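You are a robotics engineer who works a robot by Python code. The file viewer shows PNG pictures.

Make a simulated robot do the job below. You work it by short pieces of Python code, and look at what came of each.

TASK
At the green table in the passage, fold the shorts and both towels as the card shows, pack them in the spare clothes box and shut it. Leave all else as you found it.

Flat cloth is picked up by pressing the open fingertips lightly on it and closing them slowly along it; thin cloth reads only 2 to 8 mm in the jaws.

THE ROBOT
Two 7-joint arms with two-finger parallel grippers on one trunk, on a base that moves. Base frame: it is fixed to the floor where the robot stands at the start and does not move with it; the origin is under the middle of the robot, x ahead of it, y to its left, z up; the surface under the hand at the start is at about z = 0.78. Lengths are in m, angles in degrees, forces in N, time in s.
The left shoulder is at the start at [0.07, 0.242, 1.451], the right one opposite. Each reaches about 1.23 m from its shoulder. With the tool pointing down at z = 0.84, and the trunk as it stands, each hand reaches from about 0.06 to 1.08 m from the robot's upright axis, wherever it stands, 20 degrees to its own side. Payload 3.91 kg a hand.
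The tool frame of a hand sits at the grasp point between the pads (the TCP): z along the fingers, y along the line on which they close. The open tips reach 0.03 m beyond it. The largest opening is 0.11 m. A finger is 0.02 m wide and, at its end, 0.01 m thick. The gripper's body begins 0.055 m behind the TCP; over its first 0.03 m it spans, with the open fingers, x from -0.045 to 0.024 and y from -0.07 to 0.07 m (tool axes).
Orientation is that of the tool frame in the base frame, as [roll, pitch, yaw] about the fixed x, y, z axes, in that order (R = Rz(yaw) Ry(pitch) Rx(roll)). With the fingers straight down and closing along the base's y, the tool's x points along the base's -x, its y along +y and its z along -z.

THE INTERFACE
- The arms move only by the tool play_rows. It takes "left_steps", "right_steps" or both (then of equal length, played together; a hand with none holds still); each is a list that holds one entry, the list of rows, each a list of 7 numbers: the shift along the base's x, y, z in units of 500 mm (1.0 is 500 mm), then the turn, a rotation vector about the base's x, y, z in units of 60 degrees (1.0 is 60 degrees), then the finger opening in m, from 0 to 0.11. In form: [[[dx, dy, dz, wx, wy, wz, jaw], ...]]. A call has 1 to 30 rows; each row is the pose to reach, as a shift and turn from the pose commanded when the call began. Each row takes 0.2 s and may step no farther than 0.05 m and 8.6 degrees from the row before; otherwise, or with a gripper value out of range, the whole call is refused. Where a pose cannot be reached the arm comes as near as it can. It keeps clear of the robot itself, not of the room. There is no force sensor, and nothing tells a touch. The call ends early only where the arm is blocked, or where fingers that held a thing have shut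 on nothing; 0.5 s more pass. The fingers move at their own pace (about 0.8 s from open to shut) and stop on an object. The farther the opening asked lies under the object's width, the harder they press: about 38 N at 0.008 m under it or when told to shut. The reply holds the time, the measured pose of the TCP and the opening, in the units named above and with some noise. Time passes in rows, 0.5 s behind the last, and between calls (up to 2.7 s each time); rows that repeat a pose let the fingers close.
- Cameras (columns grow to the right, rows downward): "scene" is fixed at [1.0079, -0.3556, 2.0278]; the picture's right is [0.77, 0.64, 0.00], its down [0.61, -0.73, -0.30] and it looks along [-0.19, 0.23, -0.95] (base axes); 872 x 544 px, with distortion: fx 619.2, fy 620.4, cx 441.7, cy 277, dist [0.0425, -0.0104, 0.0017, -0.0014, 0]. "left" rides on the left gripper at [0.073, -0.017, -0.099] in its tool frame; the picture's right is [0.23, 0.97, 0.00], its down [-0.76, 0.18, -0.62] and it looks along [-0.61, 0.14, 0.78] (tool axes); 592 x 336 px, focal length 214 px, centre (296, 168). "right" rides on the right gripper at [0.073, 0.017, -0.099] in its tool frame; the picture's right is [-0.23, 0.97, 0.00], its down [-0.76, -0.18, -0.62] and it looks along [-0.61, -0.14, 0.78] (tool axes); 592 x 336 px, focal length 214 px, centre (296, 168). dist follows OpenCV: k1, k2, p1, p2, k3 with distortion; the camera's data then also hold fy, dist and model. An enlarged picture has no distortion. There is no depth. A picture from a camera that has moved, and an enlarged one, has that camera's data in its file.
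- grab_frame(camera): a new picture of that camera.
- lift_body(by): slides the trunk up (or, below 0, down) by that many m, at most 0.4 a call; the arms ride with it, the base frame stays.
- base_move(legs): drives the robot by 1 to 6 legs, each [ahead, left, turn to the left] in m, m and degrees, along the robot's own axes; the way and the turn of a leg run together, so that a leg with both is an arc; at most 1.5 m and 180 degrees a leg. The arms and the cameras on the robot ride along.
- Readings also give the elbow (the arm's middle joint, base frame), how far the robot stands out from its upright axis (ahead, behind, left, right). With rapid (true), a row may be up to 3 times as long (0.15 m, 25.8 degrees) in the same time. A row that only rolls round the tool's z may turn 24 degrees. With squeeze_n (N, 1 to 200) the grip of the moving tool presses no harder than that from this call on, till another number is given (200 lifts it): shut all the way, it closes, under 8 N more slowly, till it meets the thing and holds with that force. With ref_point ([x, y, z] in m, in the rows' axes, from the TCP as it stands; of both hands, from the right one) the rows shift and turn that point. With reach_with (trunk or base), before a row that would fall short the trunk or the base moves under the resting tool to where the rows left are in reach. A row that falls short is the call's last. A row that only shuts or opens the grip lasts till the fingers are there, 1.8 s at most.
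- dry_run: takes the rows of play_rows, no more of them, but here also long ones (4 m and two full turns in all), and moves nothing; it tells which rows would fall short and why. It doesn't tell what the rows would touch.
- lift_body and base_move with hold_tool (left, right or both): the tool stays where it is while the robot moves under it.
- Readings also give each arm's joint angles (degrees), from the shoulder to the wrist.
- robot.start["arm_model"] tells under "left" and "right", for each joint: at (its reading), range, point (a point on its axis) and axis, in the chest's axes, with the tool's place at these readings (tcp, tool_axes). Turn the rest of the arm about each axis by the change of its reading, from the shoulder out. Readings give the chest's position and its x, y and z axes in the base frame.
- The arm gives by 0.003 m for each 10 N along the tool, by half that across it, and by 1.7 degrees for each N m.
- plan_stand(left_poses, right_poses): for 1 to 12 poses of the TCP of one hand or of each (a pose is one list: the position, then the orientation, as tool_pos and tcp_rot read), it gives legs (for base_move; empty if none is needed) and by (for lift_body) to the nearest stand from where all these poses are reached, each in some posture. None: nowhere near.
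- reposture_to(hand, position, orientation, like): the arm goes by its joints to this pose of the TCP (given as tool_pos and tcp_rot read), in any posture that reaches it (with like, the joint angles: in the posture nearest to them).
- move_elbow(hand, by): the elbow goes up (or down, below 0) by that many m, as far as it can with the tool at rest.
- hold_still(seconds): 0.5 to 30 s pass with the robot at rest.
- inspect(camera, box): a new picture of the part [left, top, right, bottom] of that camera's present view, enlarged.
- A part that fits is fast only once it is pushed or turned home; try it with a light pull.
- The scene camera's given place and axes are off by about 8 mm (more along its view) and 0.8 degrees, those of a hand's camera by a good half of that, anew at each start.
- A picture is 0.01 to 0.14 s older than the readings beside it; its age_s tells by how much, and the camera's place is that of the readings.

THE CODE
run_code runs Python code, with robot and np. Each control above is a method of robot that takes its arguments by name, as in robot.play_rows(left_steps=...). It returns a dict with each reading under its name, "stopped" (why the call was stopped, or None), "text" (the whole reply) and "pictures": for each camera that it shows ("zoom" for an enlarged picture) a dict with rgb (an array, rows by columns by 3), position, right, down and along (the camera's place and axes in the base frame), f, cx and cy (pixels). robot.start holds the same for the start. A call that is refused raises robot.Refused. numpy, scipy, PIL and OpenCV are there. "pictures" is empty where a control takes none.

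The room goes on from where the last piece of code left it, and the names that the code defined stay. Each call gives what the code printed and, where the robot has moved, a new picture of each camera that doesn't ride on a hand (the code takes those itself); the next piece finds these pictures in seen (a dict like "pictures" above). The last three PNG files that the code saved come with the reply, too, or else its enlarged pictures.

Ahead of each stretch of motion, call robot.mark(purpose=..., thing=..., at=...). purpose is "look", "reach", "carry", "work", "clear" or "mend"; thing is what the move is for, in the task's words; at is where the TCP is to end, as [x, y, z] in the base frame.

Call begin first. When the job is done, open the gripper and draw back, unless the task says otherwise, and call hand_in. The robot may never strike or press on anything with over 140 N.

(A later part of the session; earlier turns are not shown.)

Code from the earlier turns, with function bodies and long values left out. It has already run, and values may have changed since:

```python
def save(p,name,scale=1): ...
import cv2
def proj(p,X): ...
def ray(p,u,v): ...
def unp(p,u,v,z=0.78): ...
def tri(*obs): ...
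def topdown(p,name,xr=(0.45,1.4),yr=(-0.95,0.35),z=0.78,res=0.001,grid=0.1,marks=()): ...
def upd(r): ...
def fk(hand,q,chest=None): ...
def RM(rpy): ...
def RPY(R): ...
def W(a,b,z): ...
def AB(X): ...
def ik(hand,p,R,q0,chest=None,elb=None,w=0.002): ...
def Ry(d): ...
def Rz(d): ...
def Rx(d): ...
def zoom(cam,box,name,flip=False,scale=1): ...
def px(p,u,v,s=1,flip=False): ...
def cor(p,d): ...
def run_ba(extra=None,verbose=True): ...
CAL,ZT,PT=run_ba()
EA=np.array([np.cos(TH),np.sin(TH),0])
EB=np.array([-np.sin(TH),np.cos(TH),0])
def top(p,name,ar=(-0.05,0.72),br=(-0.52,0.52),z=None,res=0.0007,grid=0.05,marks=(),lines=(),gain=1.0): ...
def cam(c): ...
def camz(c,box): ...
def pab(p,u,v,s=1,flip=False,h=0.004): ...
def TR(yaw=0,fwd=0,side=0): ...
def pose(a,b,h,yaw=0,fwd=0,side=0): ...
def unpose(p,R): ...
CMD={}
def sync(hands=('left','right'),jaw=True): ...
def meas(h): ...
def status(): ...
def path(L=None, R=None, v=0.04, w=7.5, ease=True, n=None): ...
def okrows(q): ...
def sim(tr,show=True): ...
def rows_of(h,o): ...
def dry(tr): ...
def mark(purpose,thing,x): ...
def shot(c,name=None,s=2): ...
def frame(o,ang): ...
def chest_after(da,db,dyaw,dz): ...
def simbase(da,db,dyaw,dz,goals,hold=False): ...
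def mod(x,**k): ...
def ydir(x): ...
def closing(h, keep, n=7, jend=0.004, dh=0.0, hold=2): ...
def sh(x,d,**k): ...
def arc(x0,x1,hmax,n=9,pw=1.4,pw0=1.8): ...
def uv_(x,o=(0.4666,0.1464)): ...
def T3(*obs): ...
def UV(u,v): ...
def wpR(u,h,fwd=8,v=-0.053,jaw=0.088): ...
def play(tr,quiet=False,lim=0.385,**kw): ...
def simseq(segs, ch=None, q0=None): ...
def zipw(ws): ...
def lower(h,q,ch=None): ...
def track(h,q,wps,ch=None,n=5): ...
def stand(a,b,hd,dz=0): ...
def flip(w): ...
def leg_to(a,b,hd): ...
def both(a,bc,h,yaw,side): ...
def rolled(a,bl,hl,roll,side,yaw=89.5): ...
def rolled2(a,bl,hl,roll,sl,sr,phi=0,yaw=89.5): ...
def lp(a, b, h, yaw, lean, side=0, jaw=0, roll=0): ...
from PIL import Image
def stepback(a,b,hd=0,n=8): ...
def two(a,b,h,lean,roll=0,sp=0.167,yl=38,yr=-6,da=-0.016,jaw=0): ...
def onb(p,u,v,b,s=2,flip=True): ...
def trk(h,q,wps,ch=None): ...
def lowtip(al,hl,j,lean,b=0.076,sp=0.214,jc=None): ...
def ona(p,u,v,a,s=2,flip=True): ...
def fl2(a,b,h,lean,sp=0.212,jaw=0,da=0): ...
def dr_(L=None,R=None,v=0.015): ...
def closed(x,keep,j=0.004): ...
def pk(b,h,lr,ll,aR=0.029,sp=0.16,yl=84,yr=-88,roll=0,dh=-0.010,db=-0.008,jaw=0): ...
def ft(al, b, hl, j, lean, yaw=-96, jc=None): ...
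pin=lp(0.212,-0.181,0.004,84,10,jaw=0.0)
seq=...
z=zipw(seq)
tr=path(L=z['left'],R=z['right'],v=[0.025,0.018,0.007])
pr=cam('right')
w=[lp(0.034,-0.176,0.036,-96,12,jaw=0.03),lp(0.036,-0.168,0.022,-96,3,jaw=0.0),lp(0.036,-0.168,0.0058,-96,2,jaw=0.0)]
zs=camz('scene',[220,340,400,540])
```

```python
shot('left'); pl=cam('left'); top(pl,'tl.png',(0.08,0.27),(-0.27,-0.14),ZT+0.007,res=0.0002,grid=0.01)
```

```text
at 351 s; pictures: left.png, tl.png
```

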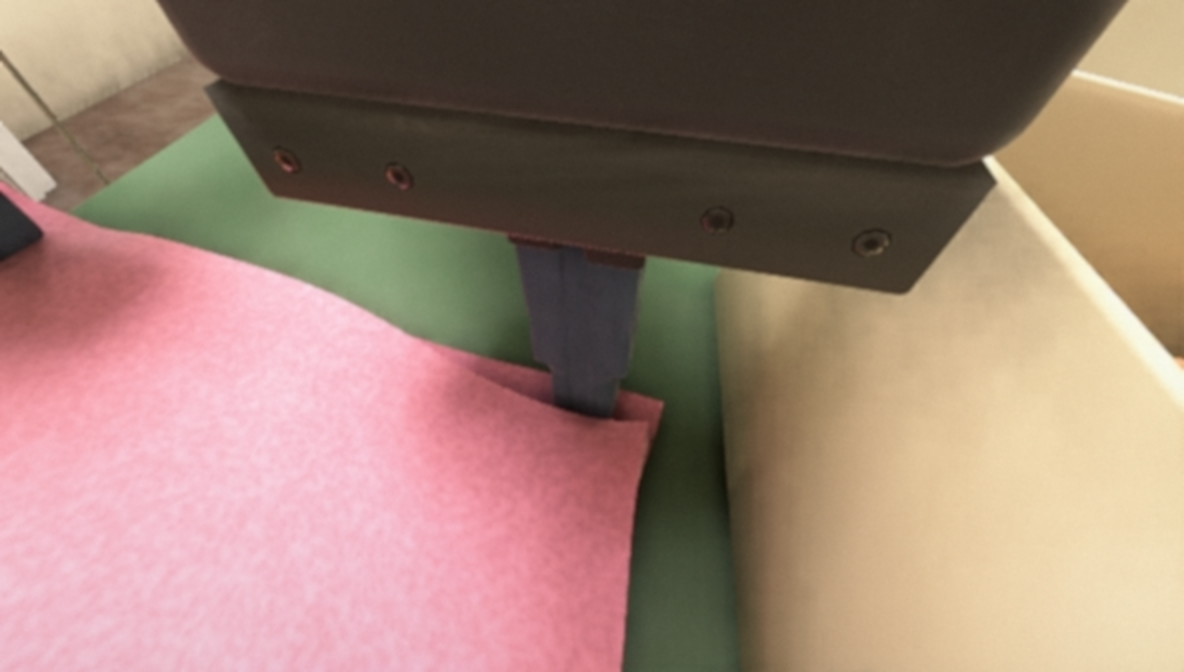

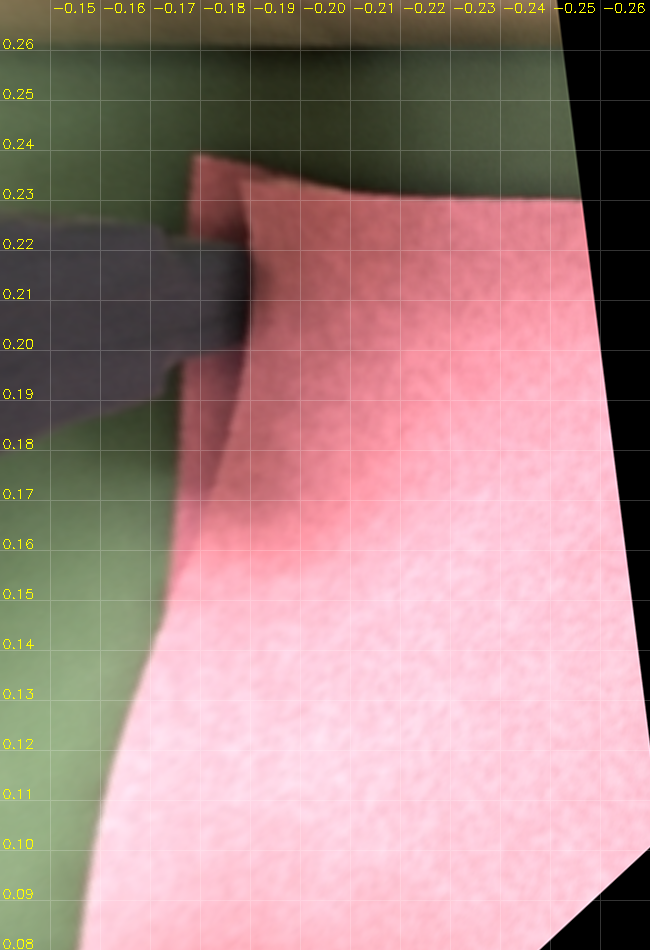

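```python
Y=-95; bc=-0.2115
seq=[(lp(0.208,-0.17,0.045,84,12,jaw=0.01),lp(-0.002,-0.176,0.03,-96,10,jaw=0.02)),
     (lp(0.21,-0.10,0.14,86,20,jaw=0.03),ft(-0.062,-0.198,0.02,0.055,34,Y)),
     (lp(0.29,-0.035,0.20,88,26,jaw=0.04),ft(-0.062,-0.206,-0.012,0.062,50,Y)),
     (lp(0.34,-0.02,0.22,90,28,jaw=0.04),ft(-0.04,-0.209,-0.026,0.066,54,Y))]
z=zipw(seq); tr=path(L=z['left'],R=z['right'],v=0.035); dry(tr); res=sim(tr)
```

```text
every row is in reach
left 11 rows; err 0.0 elbow b 0.248 0.398 z min 1.101 qmin [ 49.   3. -77.  68.  34. -85. 148.] qmax [ 58.  19. -71.  92.  39. -78. 156.] end elbow [-0.047  0.392  1.181]
right 11 rows; err 0.0 elbow b -0.24 -0.201 z min 0.909 qmin [ -27.   -3.   -5.  111.   -5. -102.   99.] qmax [ -5.   1.  -3. 123.  -3. -36. 100.] end elbow [-0.697 -0.24   0.947]
arm-arm min 0.162
at 351 s; pictures: scene
```

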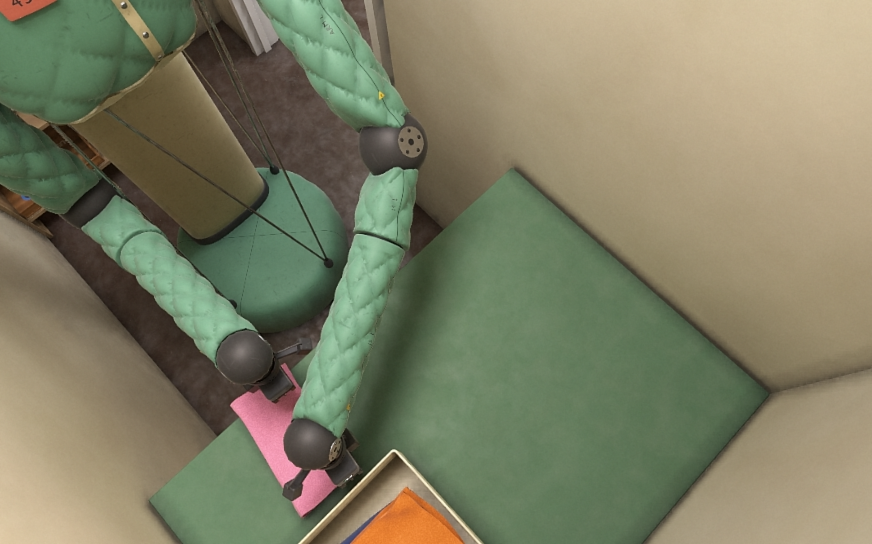

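```python
Y=-91
seq=[(lp(0.208,-0.17,0.045,84,12,jaw=0.01),lp(-0.002,-0.176,0.03,-96,10,jaw=0.02)),
     (lp(0.215,-0.11,0.14,86,20,jaw=0.03),ft(-0.062,-0.198,0.02,0.055,34,Y))]
z=zipw(seq); mark('reach','pink towel',ft(-0.006,-0.2115,0,0.008,55,Y))
play(path(L=z['left'],R=z['right'],v=0.03),quiet=True)
r=robot.move_elbow(hand='left',by=-0.15); upd(r); status()
seq=[(lp(0.28,-0.045,0.19,88,26,jaw=0.04),ft(-0.062,-0.206,-0.012,0.062,50,Y)),
     (lp(0.33,-0.02,0.22,90,28,jaw=0.04),ft(-0.042,-0.209,-0.026,0.066,54,Y))]
z=zipw(seq); play(path(L=z['left'],R=z['right'],v=0.03)); shot('right')
zs=camz('scene',[200,340,400,540]); top(zs,'top.png',(-0.06,0.27),(-0.34,-0.12),ZT+0.005,res=0.0003,grid=0.02)
```

```text
left tip [ 0.2149 -0.1103  0.1413] ang [ 86.1   1.3 -19.6] jaw 0.0309 err mm [-0.1 -0.3  1.3] elbow [-0.226  0.206  0.984] q [ 27  -2 -39  89   3 -96 125]
right tip [-0.0397 -0.1976  0.0364] ang [-90.8  -0.4  34. ] jaw 0.0549 err mm [-0.5  0.9  1. ] elbow [-0.66  -0.254  0.933] q [-21   2  -6 124  -4 -68  98]
t 355.2 stopped None out [0.81, 0.27, 0.32, 0.32] trunk [-0.895, 0.045]
left 7 rows; err 0.0 elbow b 0.212 0.245 z min 0.987 qmin [ 28.  -2. -39.  85.   3. -95. 122.] qmax [ 35.   2. -33.  89.   5. -90. 125.] end elbow [-0.163  0.245  1.025]
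right 7 rows; err 0.0 elbow b -0.258 -0.256 z min 0.935 qmin [-27.   3.  -6. 116.  -7. -64.  98.] qmax [-22.   3.  -5. 122.  -4. -36. 100.] end elbow [-0.698 -0.256  0.946]
arm-arm min 0.294
left tip [ 0.3304 -0.0204  0.2215] ang [ 89.8  -0.1 -27.8] jaw 0.0389 err mm [ 0.4 -0.4  1.5] elbow [-0.166  0.246  1.023] q [ 35   2 -32  87   5 -91 122]
right tip [-0.0232 -0.2093  0.0022] ang [-90.4  -0.7  53.6] jaw 0.066 err mm [-0.6  0.3  1.5] elbow [-0.703 -0.257  0.949] q [-26   3  -5 117  -7 -37 100]
t 357.1 stopped None out [0.93, 0.27, 0.32, 0.33] trunk [-0.895, 0.045]
at 357 s; pictures: scene, right.png, top.png
```

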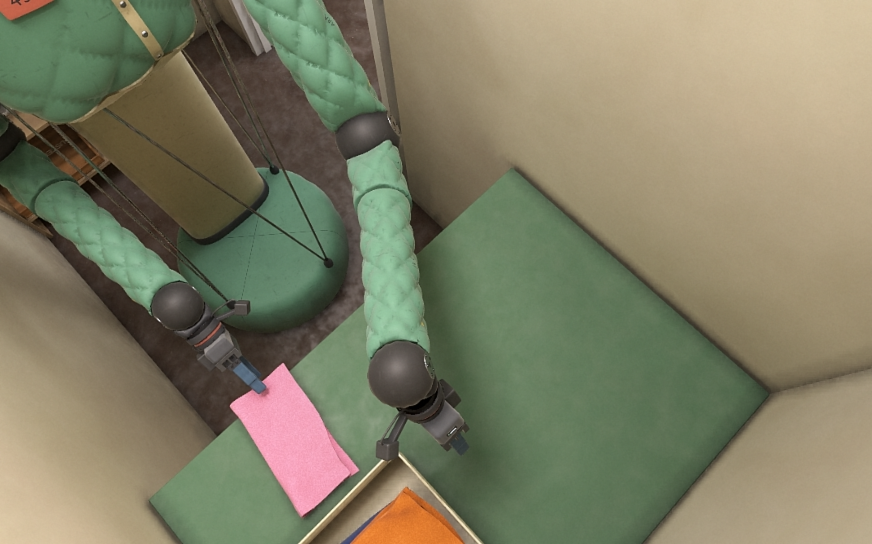

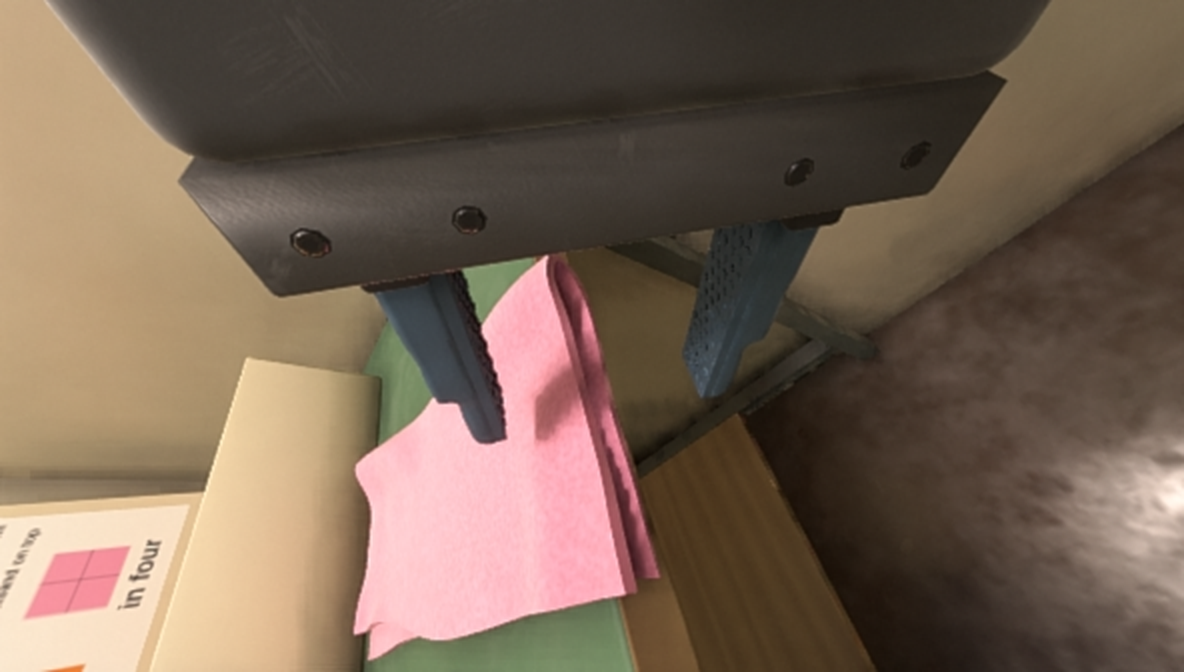

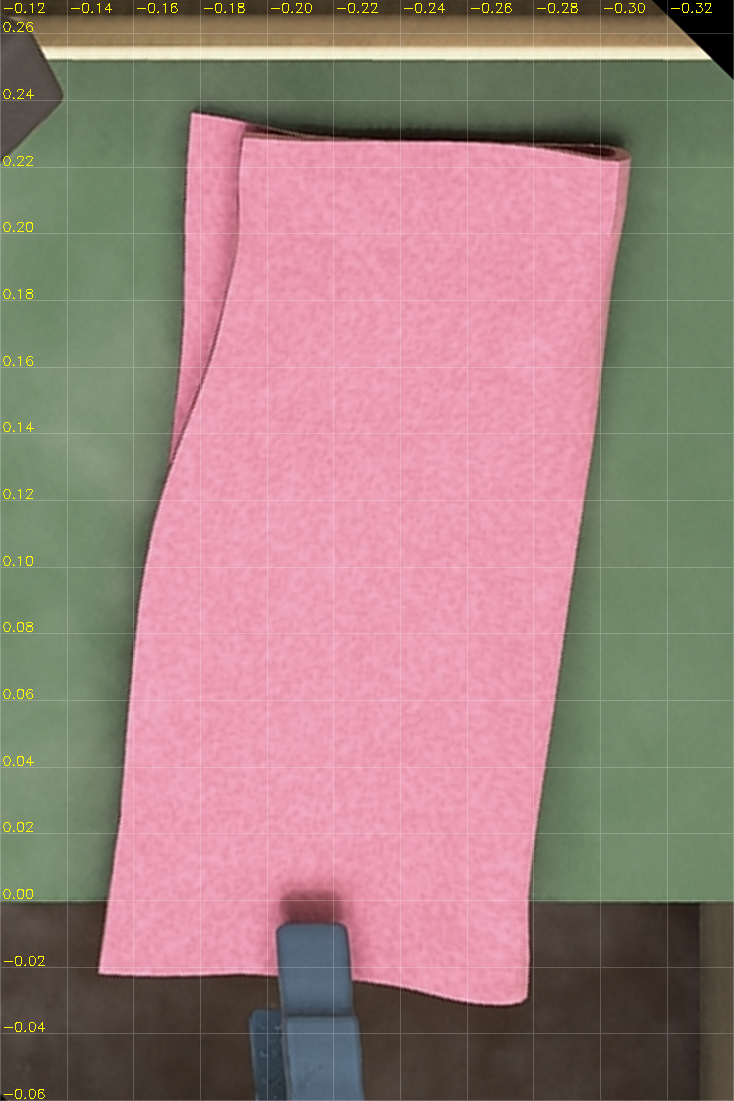

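```python
status()
import inspect as _i
```

```text
left tip [ 0.3304 -0.0204  0.2215] ang [ 89.8  -0.1 -27.8] jaw 0.0389 err mm [ 0.4 -0.4  1.5] elbow [-0.166  0.246  1.023] q [ 35   2 -32  87   5 -91 122]
right tip [-0.0232 -0.2093  0.0022] ang [-90.4  -0.7  53.6] jaw 0.066 err mm [-0.6  0.3  1.5] elbow [-0.703 -0.257  0.949] q [-26   3  -5 117  -7 -37 100]
t 357.1 stopped None out [0.93, 0.27, 0.32, 0.33] trunk [-0.895, 0.045]
at 357 s; pictures: none, as the robot has not moved
```

```python
pz=camz('scene',[200,340,400,540]); Image.fromarray(pz['rgb']).save('z.png')
pr=cam('right'); Image.fromarray(cv2.resize(pr['rgb'],None,fx=2,fy=2,interpolation=cv2.INTER_CUBIC)).save('r.png')
ps=cam('scene'); Image.fromarray(ps['rgb']).save('s.png')
print(CMD)
```

```text
{'left': array([  0.33,  -0.02,   0.22,  90.  ,   0.  , -28.  ,   0.04]), 'right': array([ -0.02260604,  -0.20957593,   0.00069349, -90.58782432,  -0.8090028 ,  53.99584992,   0.066     ])}
at 357 s; pictures: z.png, r.png, s.png
```

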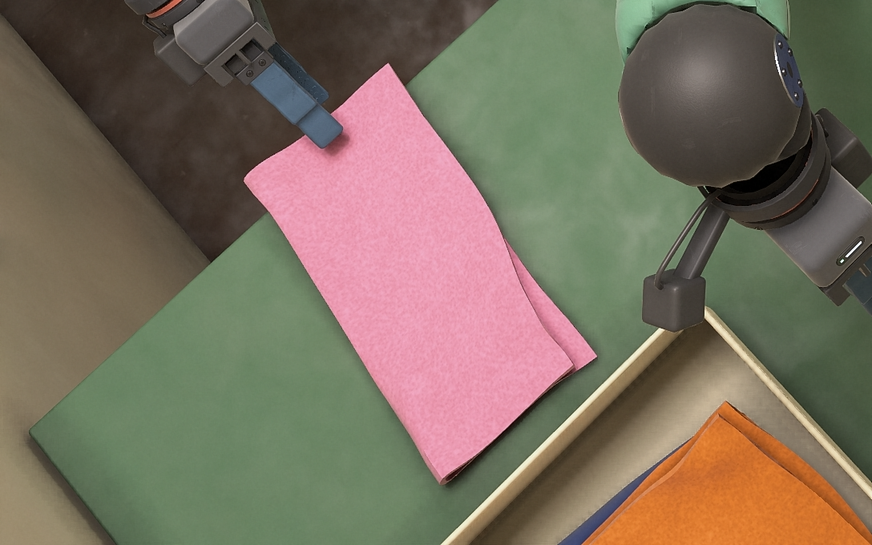

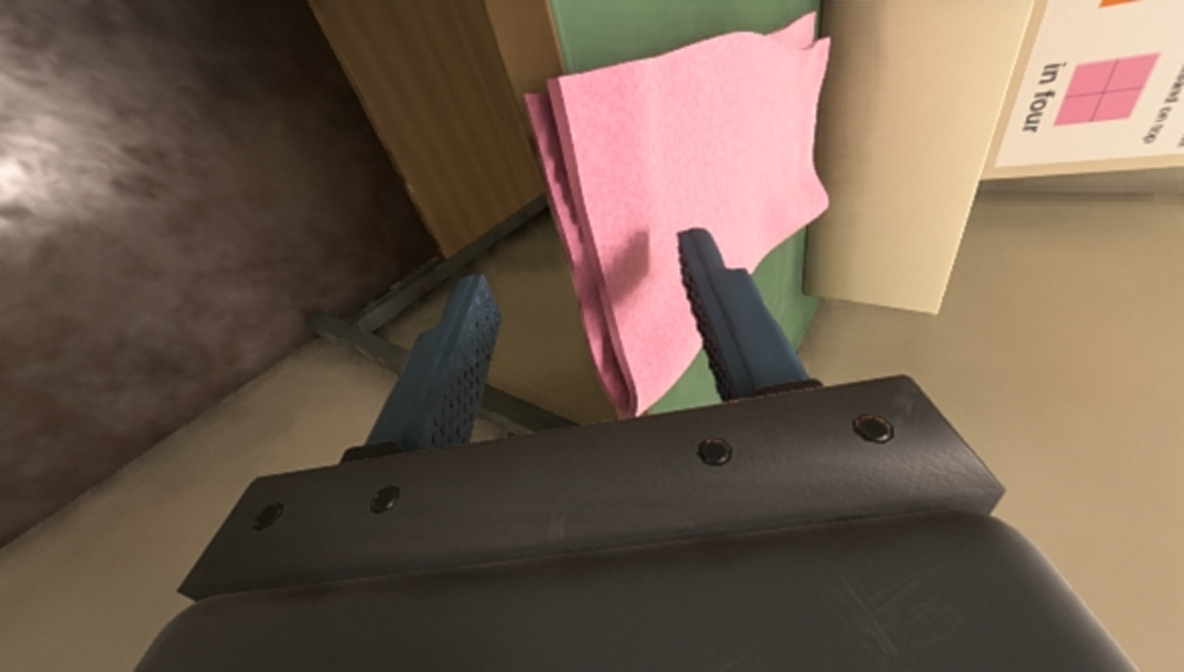

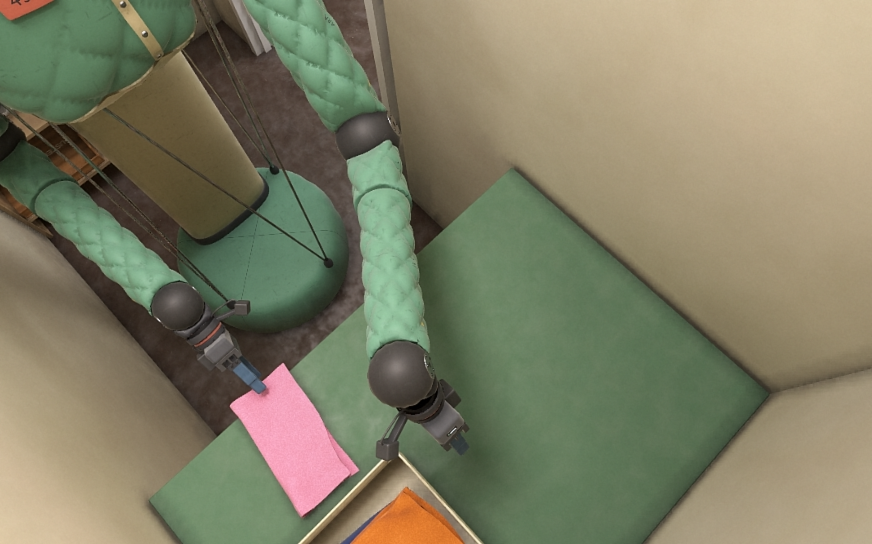

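```python
b0=-0.212; Y=-94
w=[ft(-0.028,b0,-0.030,0.072,55,Y),ft(-0.010,b0,-0.029,0.072,55,Y)]
t1=path(R=w,v=0.015,ease=False)['right']
rest=[ft(-0.0075,b0,-0.014,0.05,55,Y),ft(-0.006,b0,-0.001,0.028,55,Y),ft(-0.005,b0,0.002,0.018,55,Y),ft(-0.005,b0,0.003,0.012,55,Y),ft(-0.005,b0,0.004,0.005,55,Y,jc=0),ft(-0.005,b0,0.004,0.005,55,Y,jc=0)]
tr={'right':np.vstack([t1,rest])}
print(tr['right'].round(4))
mark('reach','pink towel',tr['right'][-1])
play(tr)
pz=camz('scene',[200,340,400,540]); Image.fromarray(pz['rgb']).save('z.png')
pr=cam('right'); Image.fromarray(cv2.resize(pr['rgb'],None,fx=2,fy=2,interpolation=cv2.INTER_CUBIC)).save('r.png')
top(pz,'t.png',(-0.08,0.28),(-0.40,-0.08),res=0.0005,grid=0.02)
```

```text
[[ -0.0118  -0.214   -0.0005 -92.1037  -2.9971  54.8283   0.0713]
 [ -0.0007  -0.2145  -0.0005 -92.2968  -3.2757  54.9343   0.072 ]
 [  0.0106  -0.2145   0.0004 -92.2968  -3.2757  54.9343   0.072 ]
 [  0.0068  -0.2137   0.0064 -92.2968  -3.2757  54.9343   0.05  ]
 [  0.002   -0.213    0.0104 -92.2968  -3.2757  54.9343   0.028 ]
 [  0.0001  -0.2126   0.0094 -92.2968  -3.2757  54.9343   0.018 ]
 [ -0.0016  -0.2124   0.0079 -92.2968  -3.2757  54.9343   0.012 ]
 [ -0.0036  -0.2122   0.006  -92.2968  -3.2757  54.9343   0.    ]
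 [ -0.0036  -0.2122   0.006  -92.2968  -3.2757  54.9343   0.    ]]
right 9 rows; err 0.0 elbow b -0.253 -0.251 z min 0.936 qmin [-25.   2.  -4. 113.  -6. -37. 102.] qmax [-22.   2.  -4. 115.  -5. -35. 102.] end elbow [-0.682 -0.251  0.941]
left tip [ 0.3299 -0.0205  0.2211] ang [ 89.8  -0.1 -27.9] jaw 0.0389 err mm [-0.1 -0.5  1.1] elbow [-0.166  0.246  1.023] q [ 35   2 -33  87   5 -91 122]
right tip [-0.0029 -0.2118  0.0085] ang [-92.3  -3.1  55.1] jaw 0.0049 err mm [0.6 0.3 2.4] elbow [-0.687 -0.25   0.942] q [-24   2  -4 116  -6 -36 102]
t 359.2 stopped None out [0.92, 0.27, 0.32, 0.32] trunk [-0.895, 0.045]
at 359 s; pictures: scene, z.png, r.png, t.png
```

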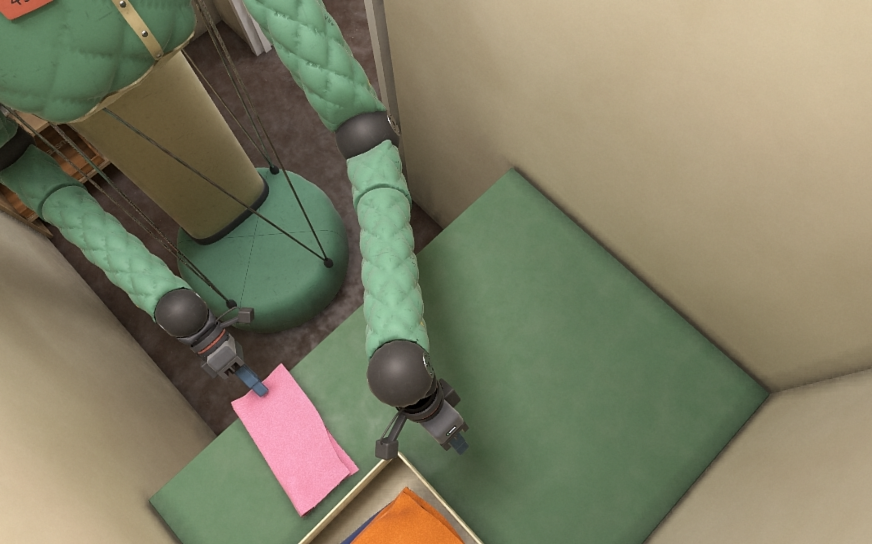

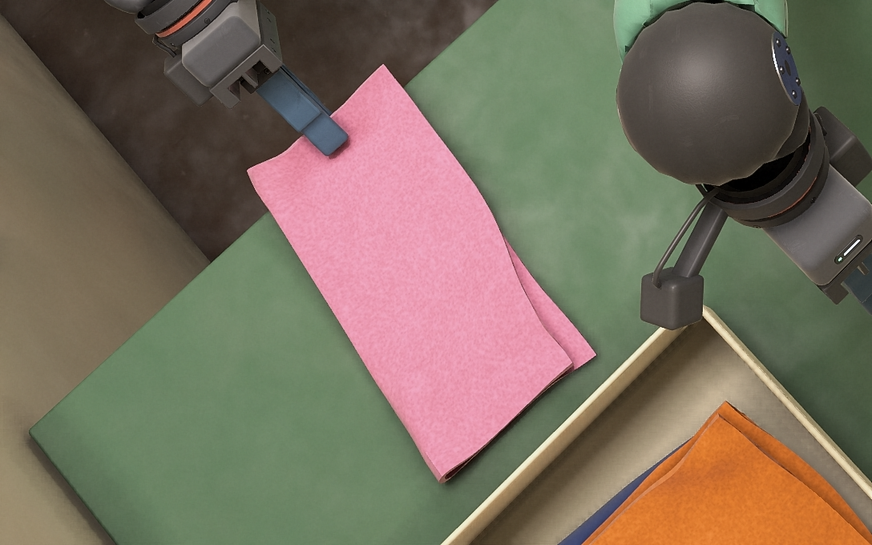

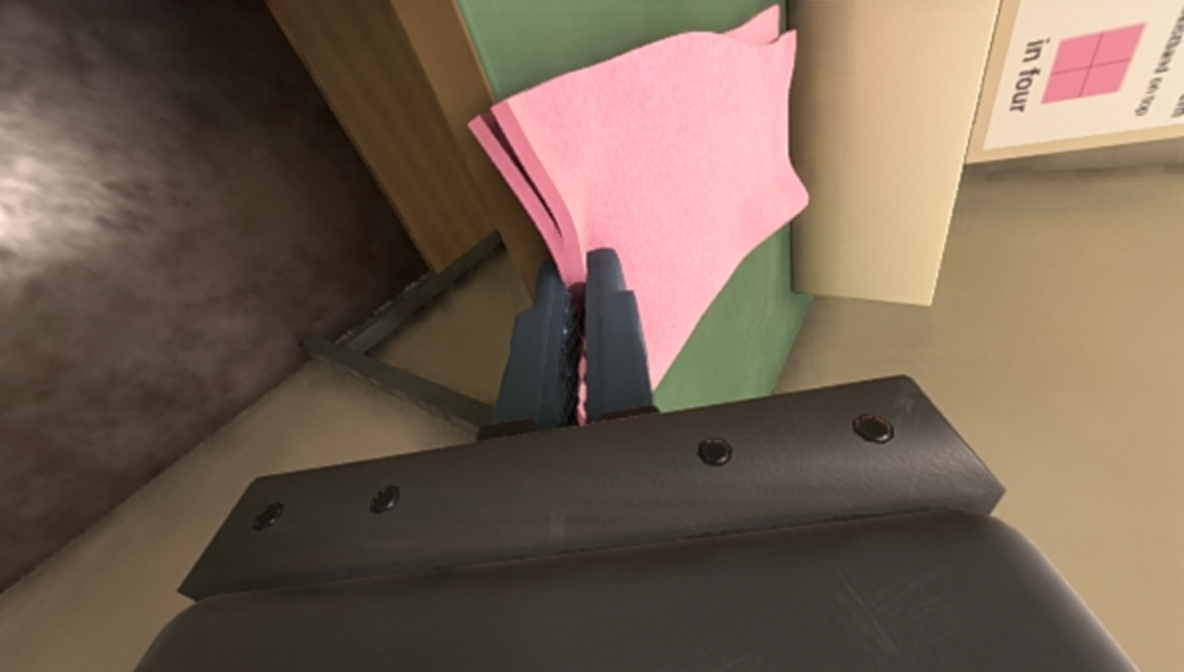

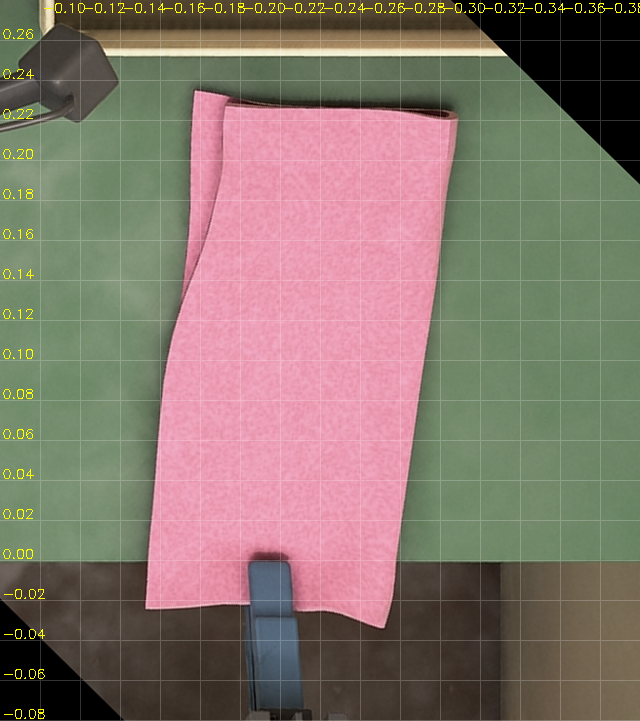

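```python
w=[lp(-0.012,-0.215,0.028,-93,55),lp(-0.040,-0.224,0.068,-91,48),lp(-0.068,-0.232,0.098,-89,40)]
tr=path(R=w,v=0.016)
sim(tr)
mark('work','pink towel',w[-1])
play(tr)
pz=camz('scene',[190,330,390,530]); Image.fromarray(pz['rgb']).save('z.png')
pr=cam('right'); Image.fromarray(cv2.resize(pr['rgb'],None,fx=2,fy=2,interpolation=cv2.INTER_CUBIC)).save('r.png')
top(pz,'t.png',(-0.12,0.24),(-0.40,-0.08),res=0.0005,grid=0.02)
```

```text
right 9 rows; err 0.0 elbow b -0.301 -0.253 z min 0.942 qmin [-26.   2.  -4. 116.  -6. -66.  98.] qmax [-24.   7.  -4. 131.  -1. -37. 102.] end elbow [-0.696 -0.301  0.95 ]
right 9 rows; err 0.0 elbow b -0.301 -0.253 z min 0.942 qmin [-26.   2.  -4. 116.  -6. -66.  98.] qmax [-24.   7.  -4. 131.  -1. -37. 102.] end elbow [-0.696 -0.301  0.95 ]
left tip [ 0.3299 -0.0207  0.2213] ang [ 89.8  -0.1 -27.9] jaw 0.0389 err mm [-0.1 -0.7  1.3] elbow [-0.166  0.246  1.023] q [ 35   2 -33  87   5 -91 122]
right tip [-0.0679 -0.2321  0.1002] ang [-89.2   0.8  39.9] jaw 0.0049 err mm [ 0.1 -0.1  2.2] elbow [-0.7   -0.298  0.951] q [-26   7  -4 132  -2 -66  98]
t 361.4 stopped None out [0.92, 0.27, 0.32, 0.37] trunk [-0.895, 0.045]
at 362 s; pictures: scene, z.png, r.png, t.png
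```

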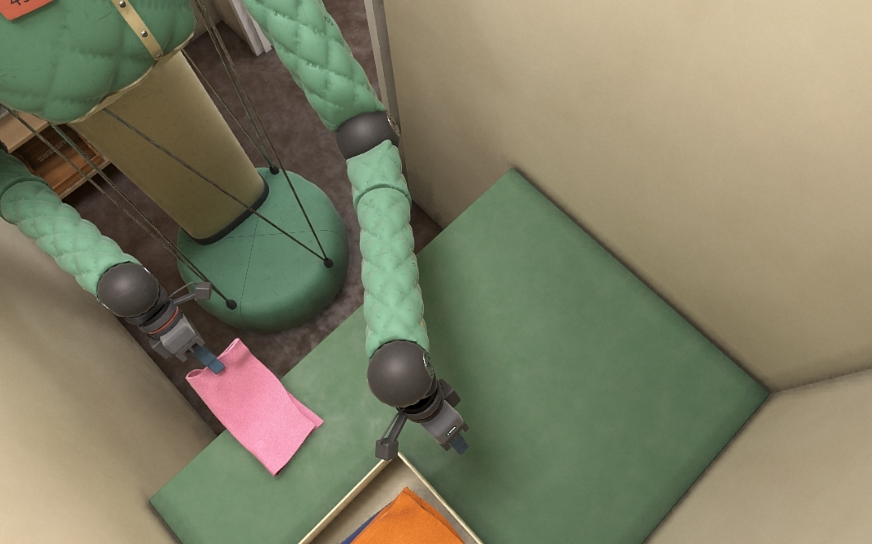

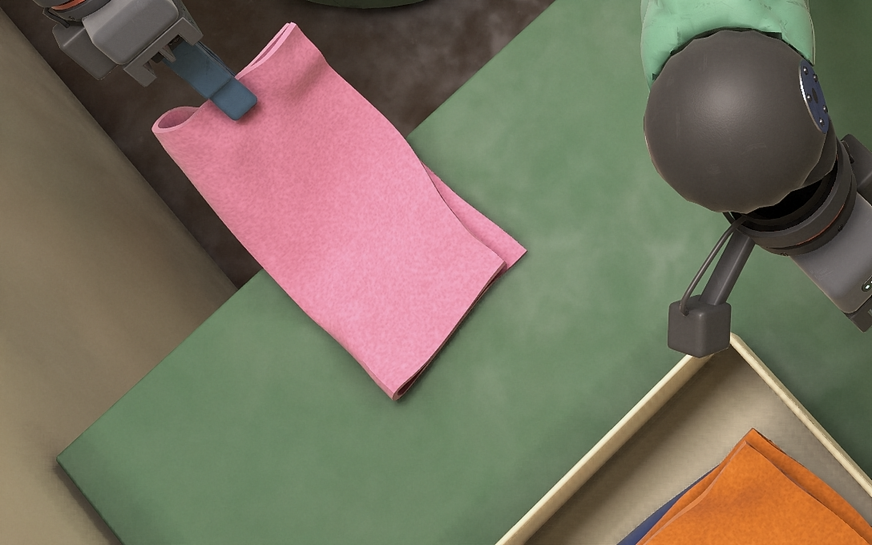

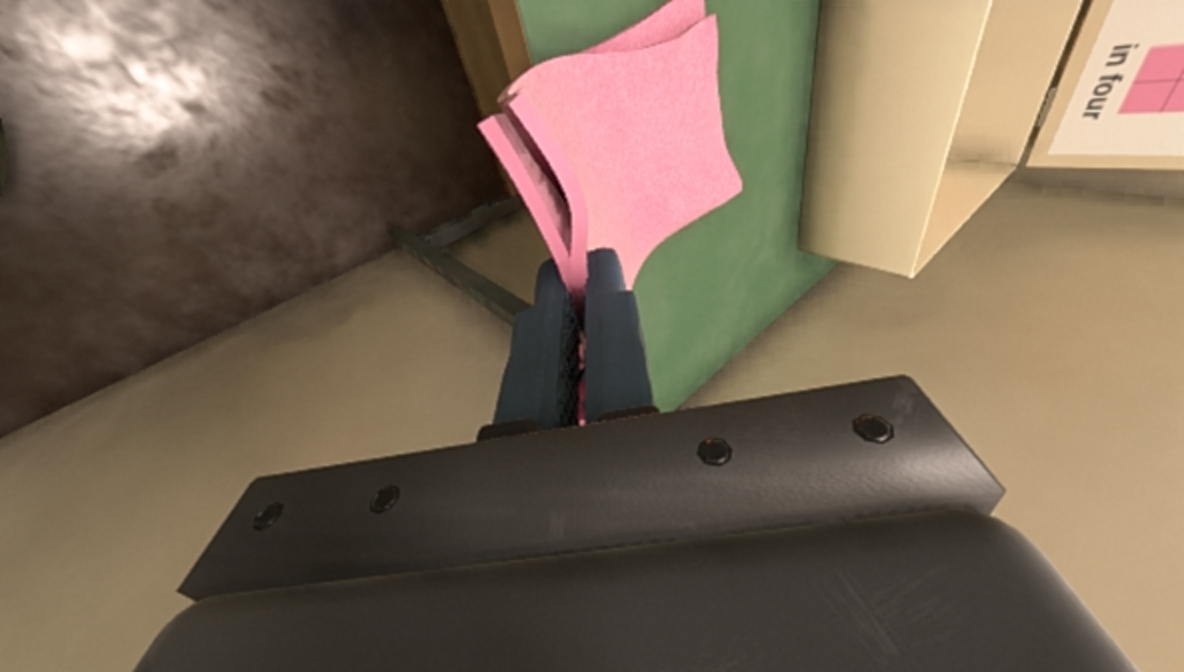

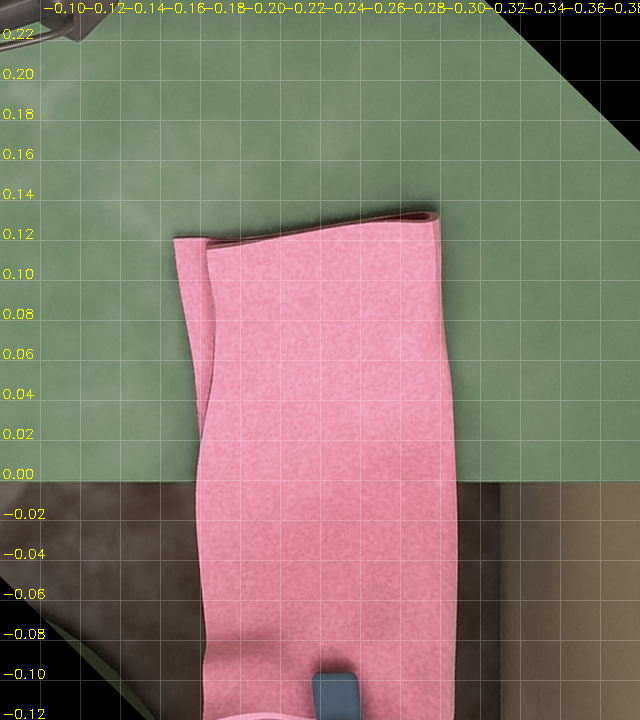

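```python
w=[lp(-0.091,-0.228,0.109,-92,38)]
tr=path(R=w,v=0.010)
mark('work','pink towel',w[-1])
play(tr)
pz=camz('scene',[180,320,380,520]); Image.fromarray(pz['rgb']).save('z.png')
pr=cam('right'); Image.fromarray(cv2.resize(pr['rgb'],None,fx=2,fy=2,interpolation=cv2.INTER_CUBIC)).save('r.png')
top(pz,'t.png',(-0.14,0.20),(-0.40,-0.08),res=0.0005,grid=0.02)
```

```text
right 4 rows; err 0.0 elbow b -0.296 -0.285 z min 0.951 qmin [-27.   6.  -4. 132.  -1. -69.  98.] qmax [-26.   7.  -4. 134.  -1. -66.  99.] end elbow [-0.712 -0.285  0.955]
left tip [ 0.33   -0.0208  0.221 ] ang [ 89.8  -0.1 -27.8] jaw 0.0389 err mm [-0.  -0.8  1. ] elbow [-0.166  0.246  1.023] q [ 35   2 -33  87   5 -91 122]
right tip [-0.0906 -0.2276  0.11  ] ang [-91.5  -1.3  37.8] jaw 0.0049 err mm [0.4 0.4 1. ] elbow [-0.717 -0.282  0.956] q [-28   5  -4 135  -2 -69  99]
t 362.9 stopped None out [0.92, 0.27, 0.32, 0.35] trunk [-0.895, 0.045]
at 363 s; pictures: scene, z.png, r.png, t.png
```

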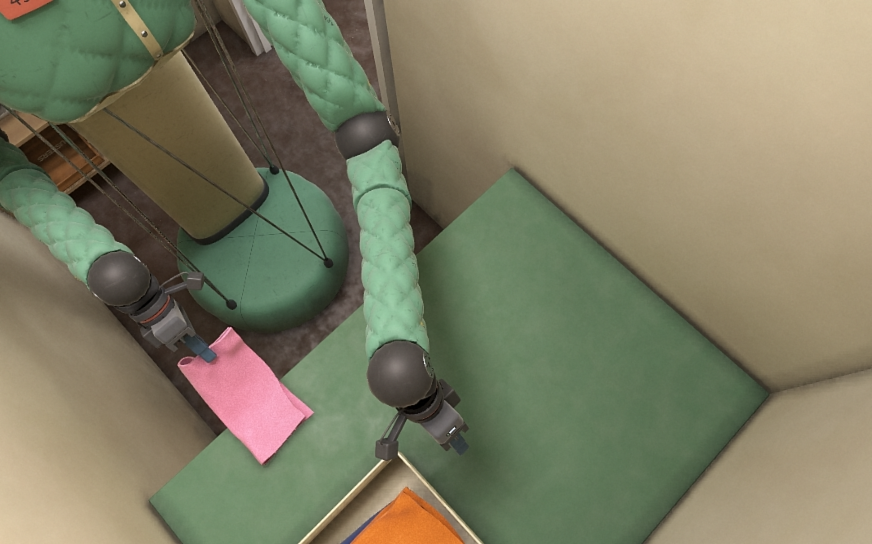

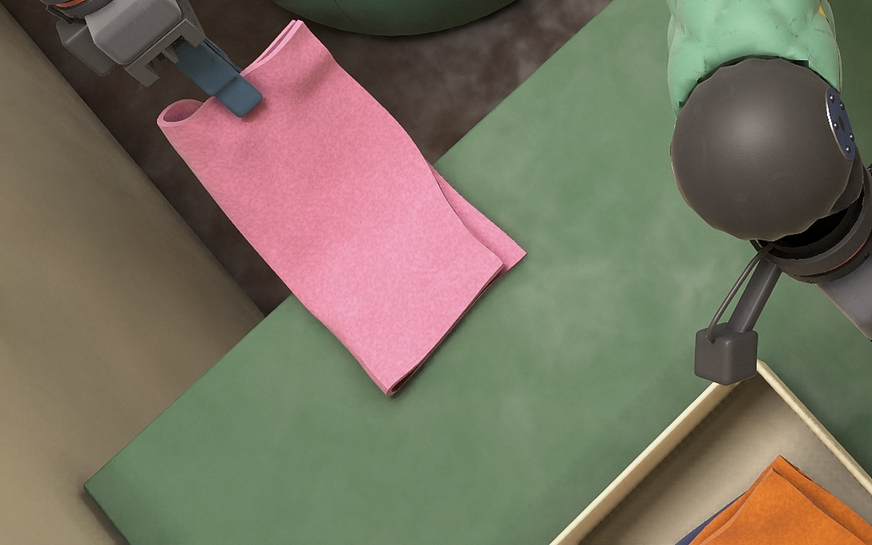

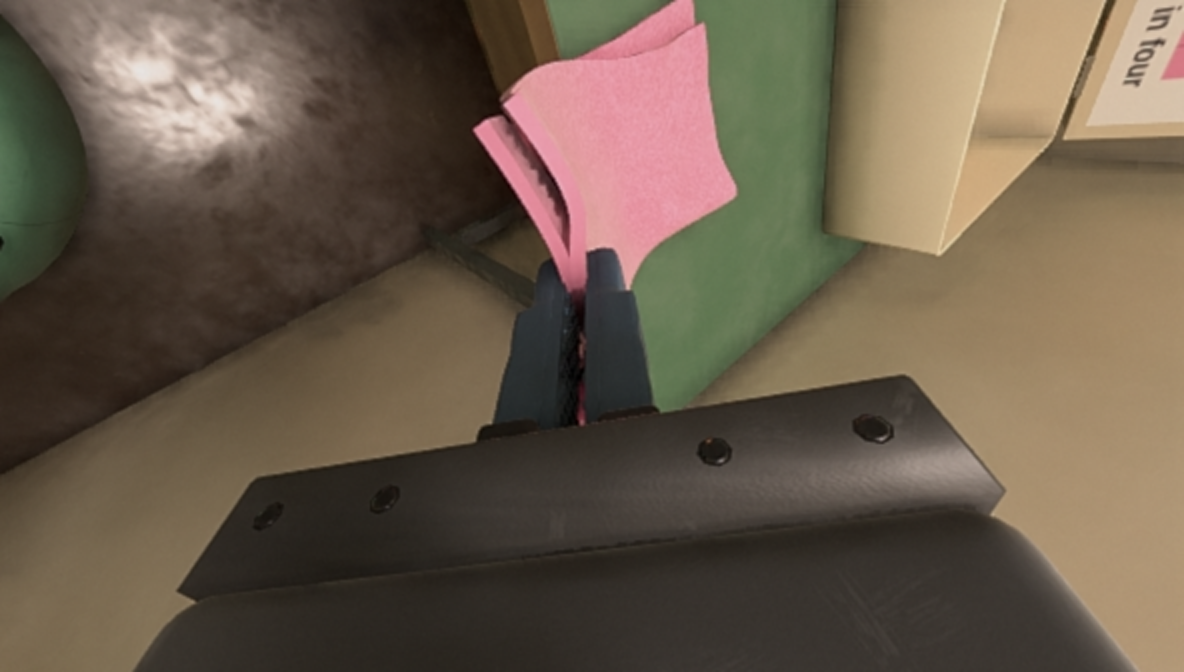

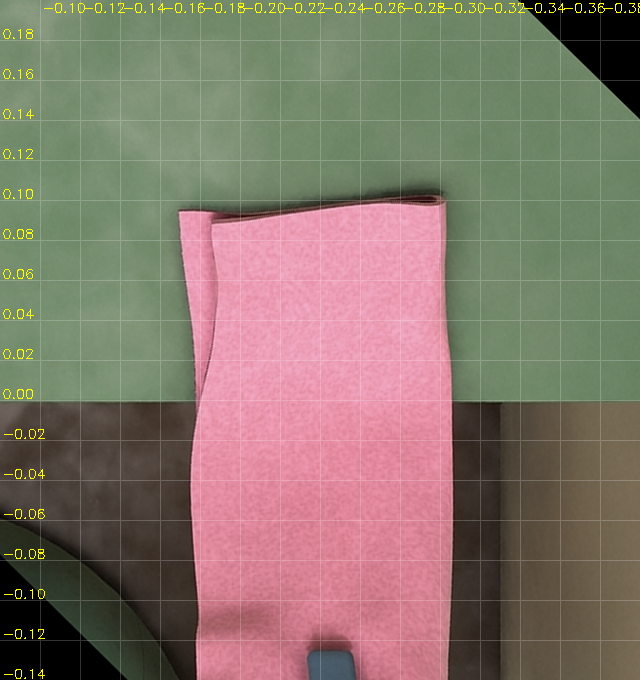

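```python
w=[lp(-0.05,-0.232,0.125,-90,29),lp(-0.005,-0.237,0.125,-89,18),lp(0.036,-0.240,0.094,-88,10)]
tr=path(R=w,v=0.018)
mark('work','pink towel',lp(0.073,-0.241,0.03,-88,2))
play(tr)
pz=camz('scene',[190,330,390,530]); Image.fromarray(pz['rgb']).save('z.png')
pr=cam('right'); Image.fromarray(cv2.resize(pr['rgb'],None,fx=2,fy=2,interpolation=cv2.INTER_CUBIC)).save('r.png')
pl=cam('left'); Image.fromarray(cv2.resize(pl['rgb'],None,fx=2,fy=2,interpolation=cv2.INTER_CUBIC)).save('l.png')
```

```text
right 10 rows; err 0.0 elbow b -0.294 -0.285 z min 0.912 qmin [ -26.    6.   -4.  116.   -1. -105.   95.] qmax [ -1.   7.  -4. 134.   6. -72.  98.] end elbow [-0.467 -0.294  0.913]
left tip [ 0.3298 -0.0207  0.2212] ang [ 89.8  -0.1 -27.9] jaw 0.0389 err mm [-0.2 -0.7  1.2] elbow [-0.167  0.247  1.022] q [ 34   2 -33  87   5 -91 122]
right tip [ 0.0356 -0.2398  0.0949] ang [-88.    0.3  10.1] jaw 0.0049 err mm [-0.4  0.2  0.9] elbow [-0.473 -0.292  0.912] q [  -1    6   -4  118    6 -105   95]
t 365.6 stopped None out [0.92, 0.27, 0.32, 0.36] trunk [-0.895, 0.045]
at 366 s; pictures: scene, z.png, r.png, l.png
```

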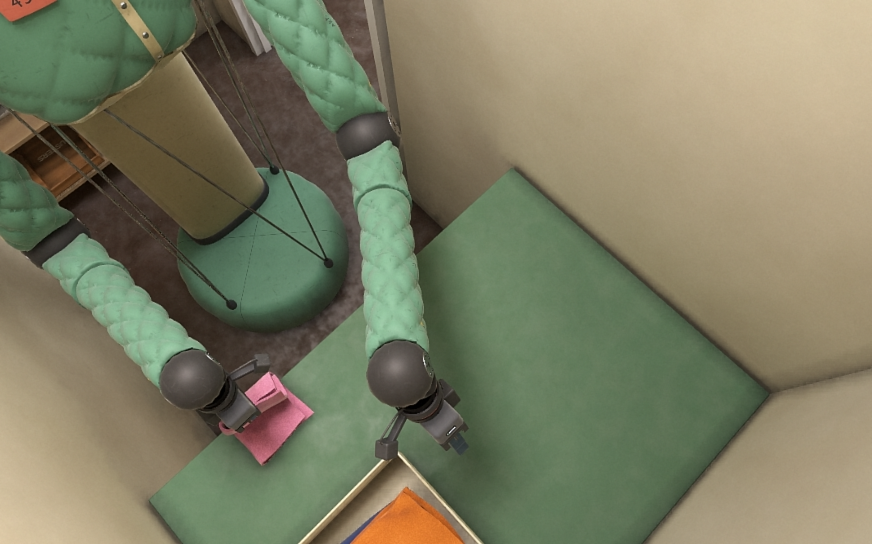

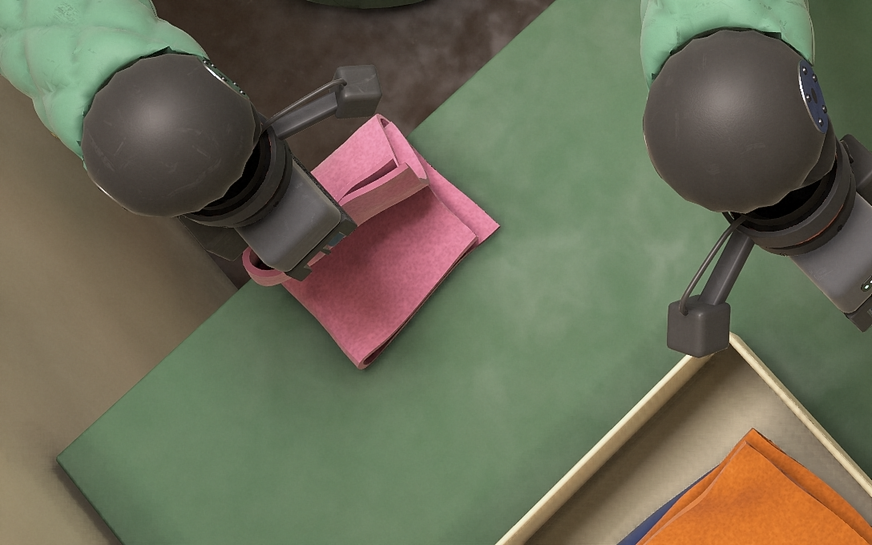

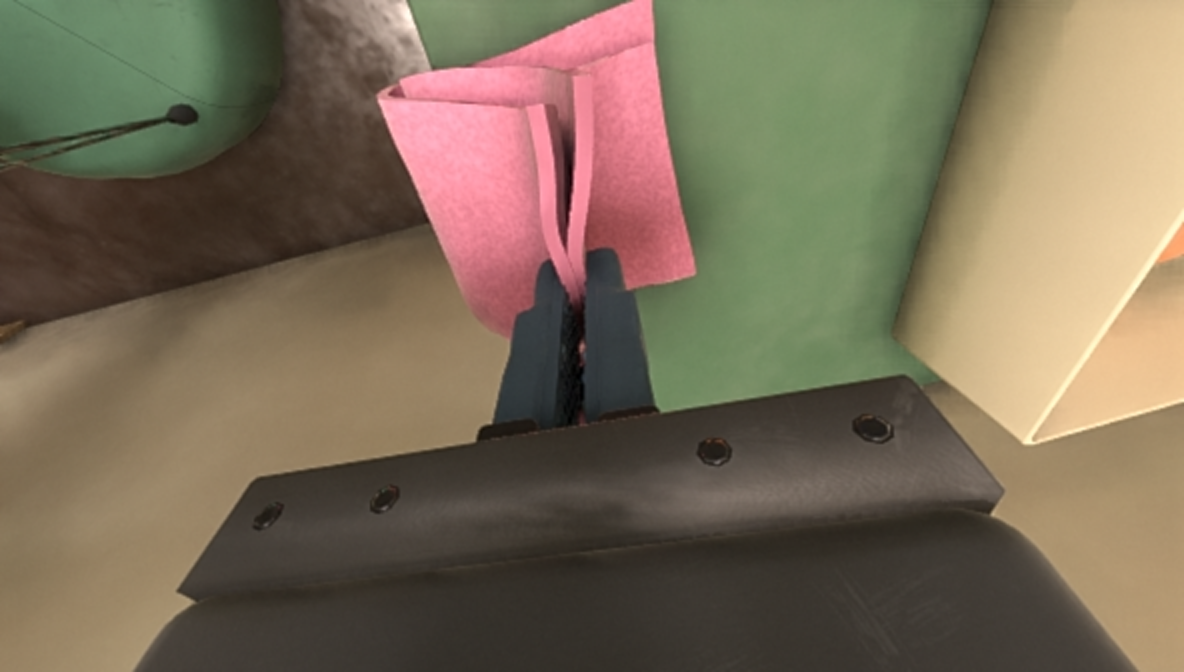

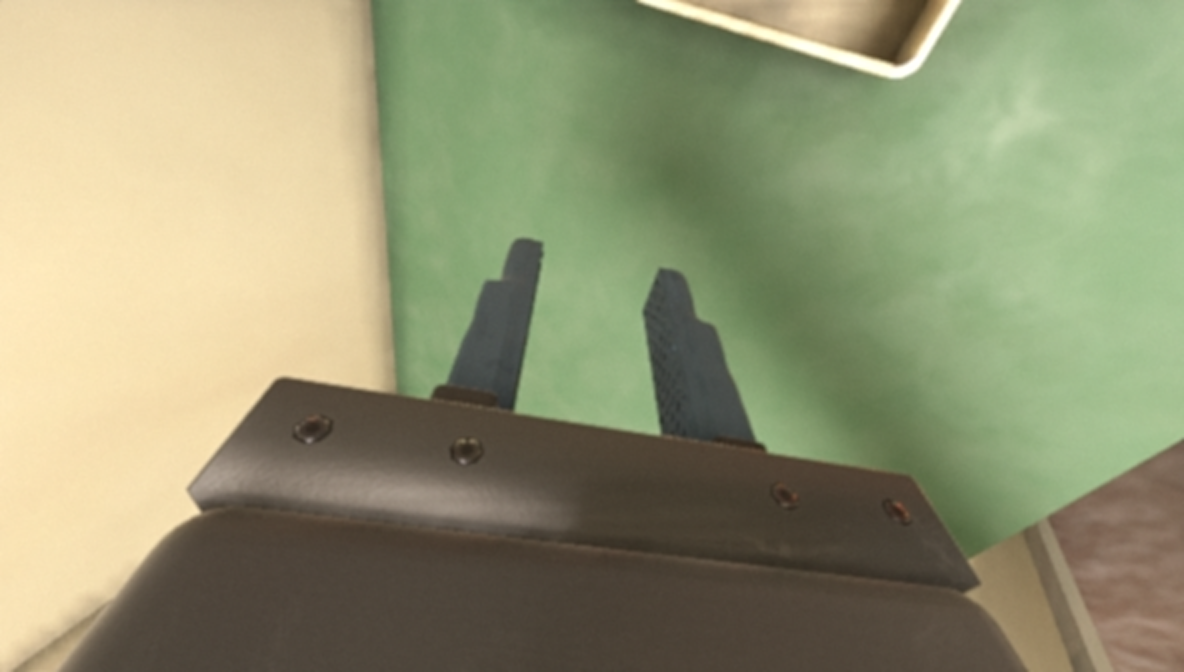

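```python
w=[lp(0.058,-0.241,0.060,-88,5),lp(0.072,-0.241,0.026,-88,1)]
tr=path(R=w,v=0.014)
play(tr)
pz=camz('scene',[190,330,390,530]); Image.fromarray(pz['rgb']).save('z.png')
pr=cam('right'); Image.fromarray(cv2.resize(pr['rgb'],None,fx=2,fy=2,interpolation=cv2.INTER_CUBIC)).save('r.png')
top(pr,'t.png',(-0.06,0.16),(-0.36,-0.12),z=ZT+0.01,res=0.0004,grid=0.02)
```

```text
right 7 rows; err 0.0 elbow b -0.291 -0.286 z min 0.913 qmin [  -0.    6.   -4.  103.    6. -106.   94.] qmax [   4.    6.   -4.  115.    6. -105.   94.] end elbow [-0.418 -0.286  0.917]
left tip [ 0.3299 -0.0207  0.2213] ang [ 89.8  -0.1 -27.9] jaw 0.0389 err mm [-0.1 -0.7  1.3] elbow [-0.167  0.247  1.022] q [ 34   2 -33  87   5 -91 122]
right tip [ 0.0722 -0.2404  0.0274] ang [-88.   -0.    0.9] jaw 0.0049 err mm [0.2 0.6 1.4] elbow [-0.423 -0.287  0.916] q [   4    6   -5  104    6 -106   94]
t 367.5 stopped None out [0.92, 0.27, 0.32, 0.36] trunk [-0.895, 0.045]
at 368 s; pictures: scene, z.png, r.png, t.png
```

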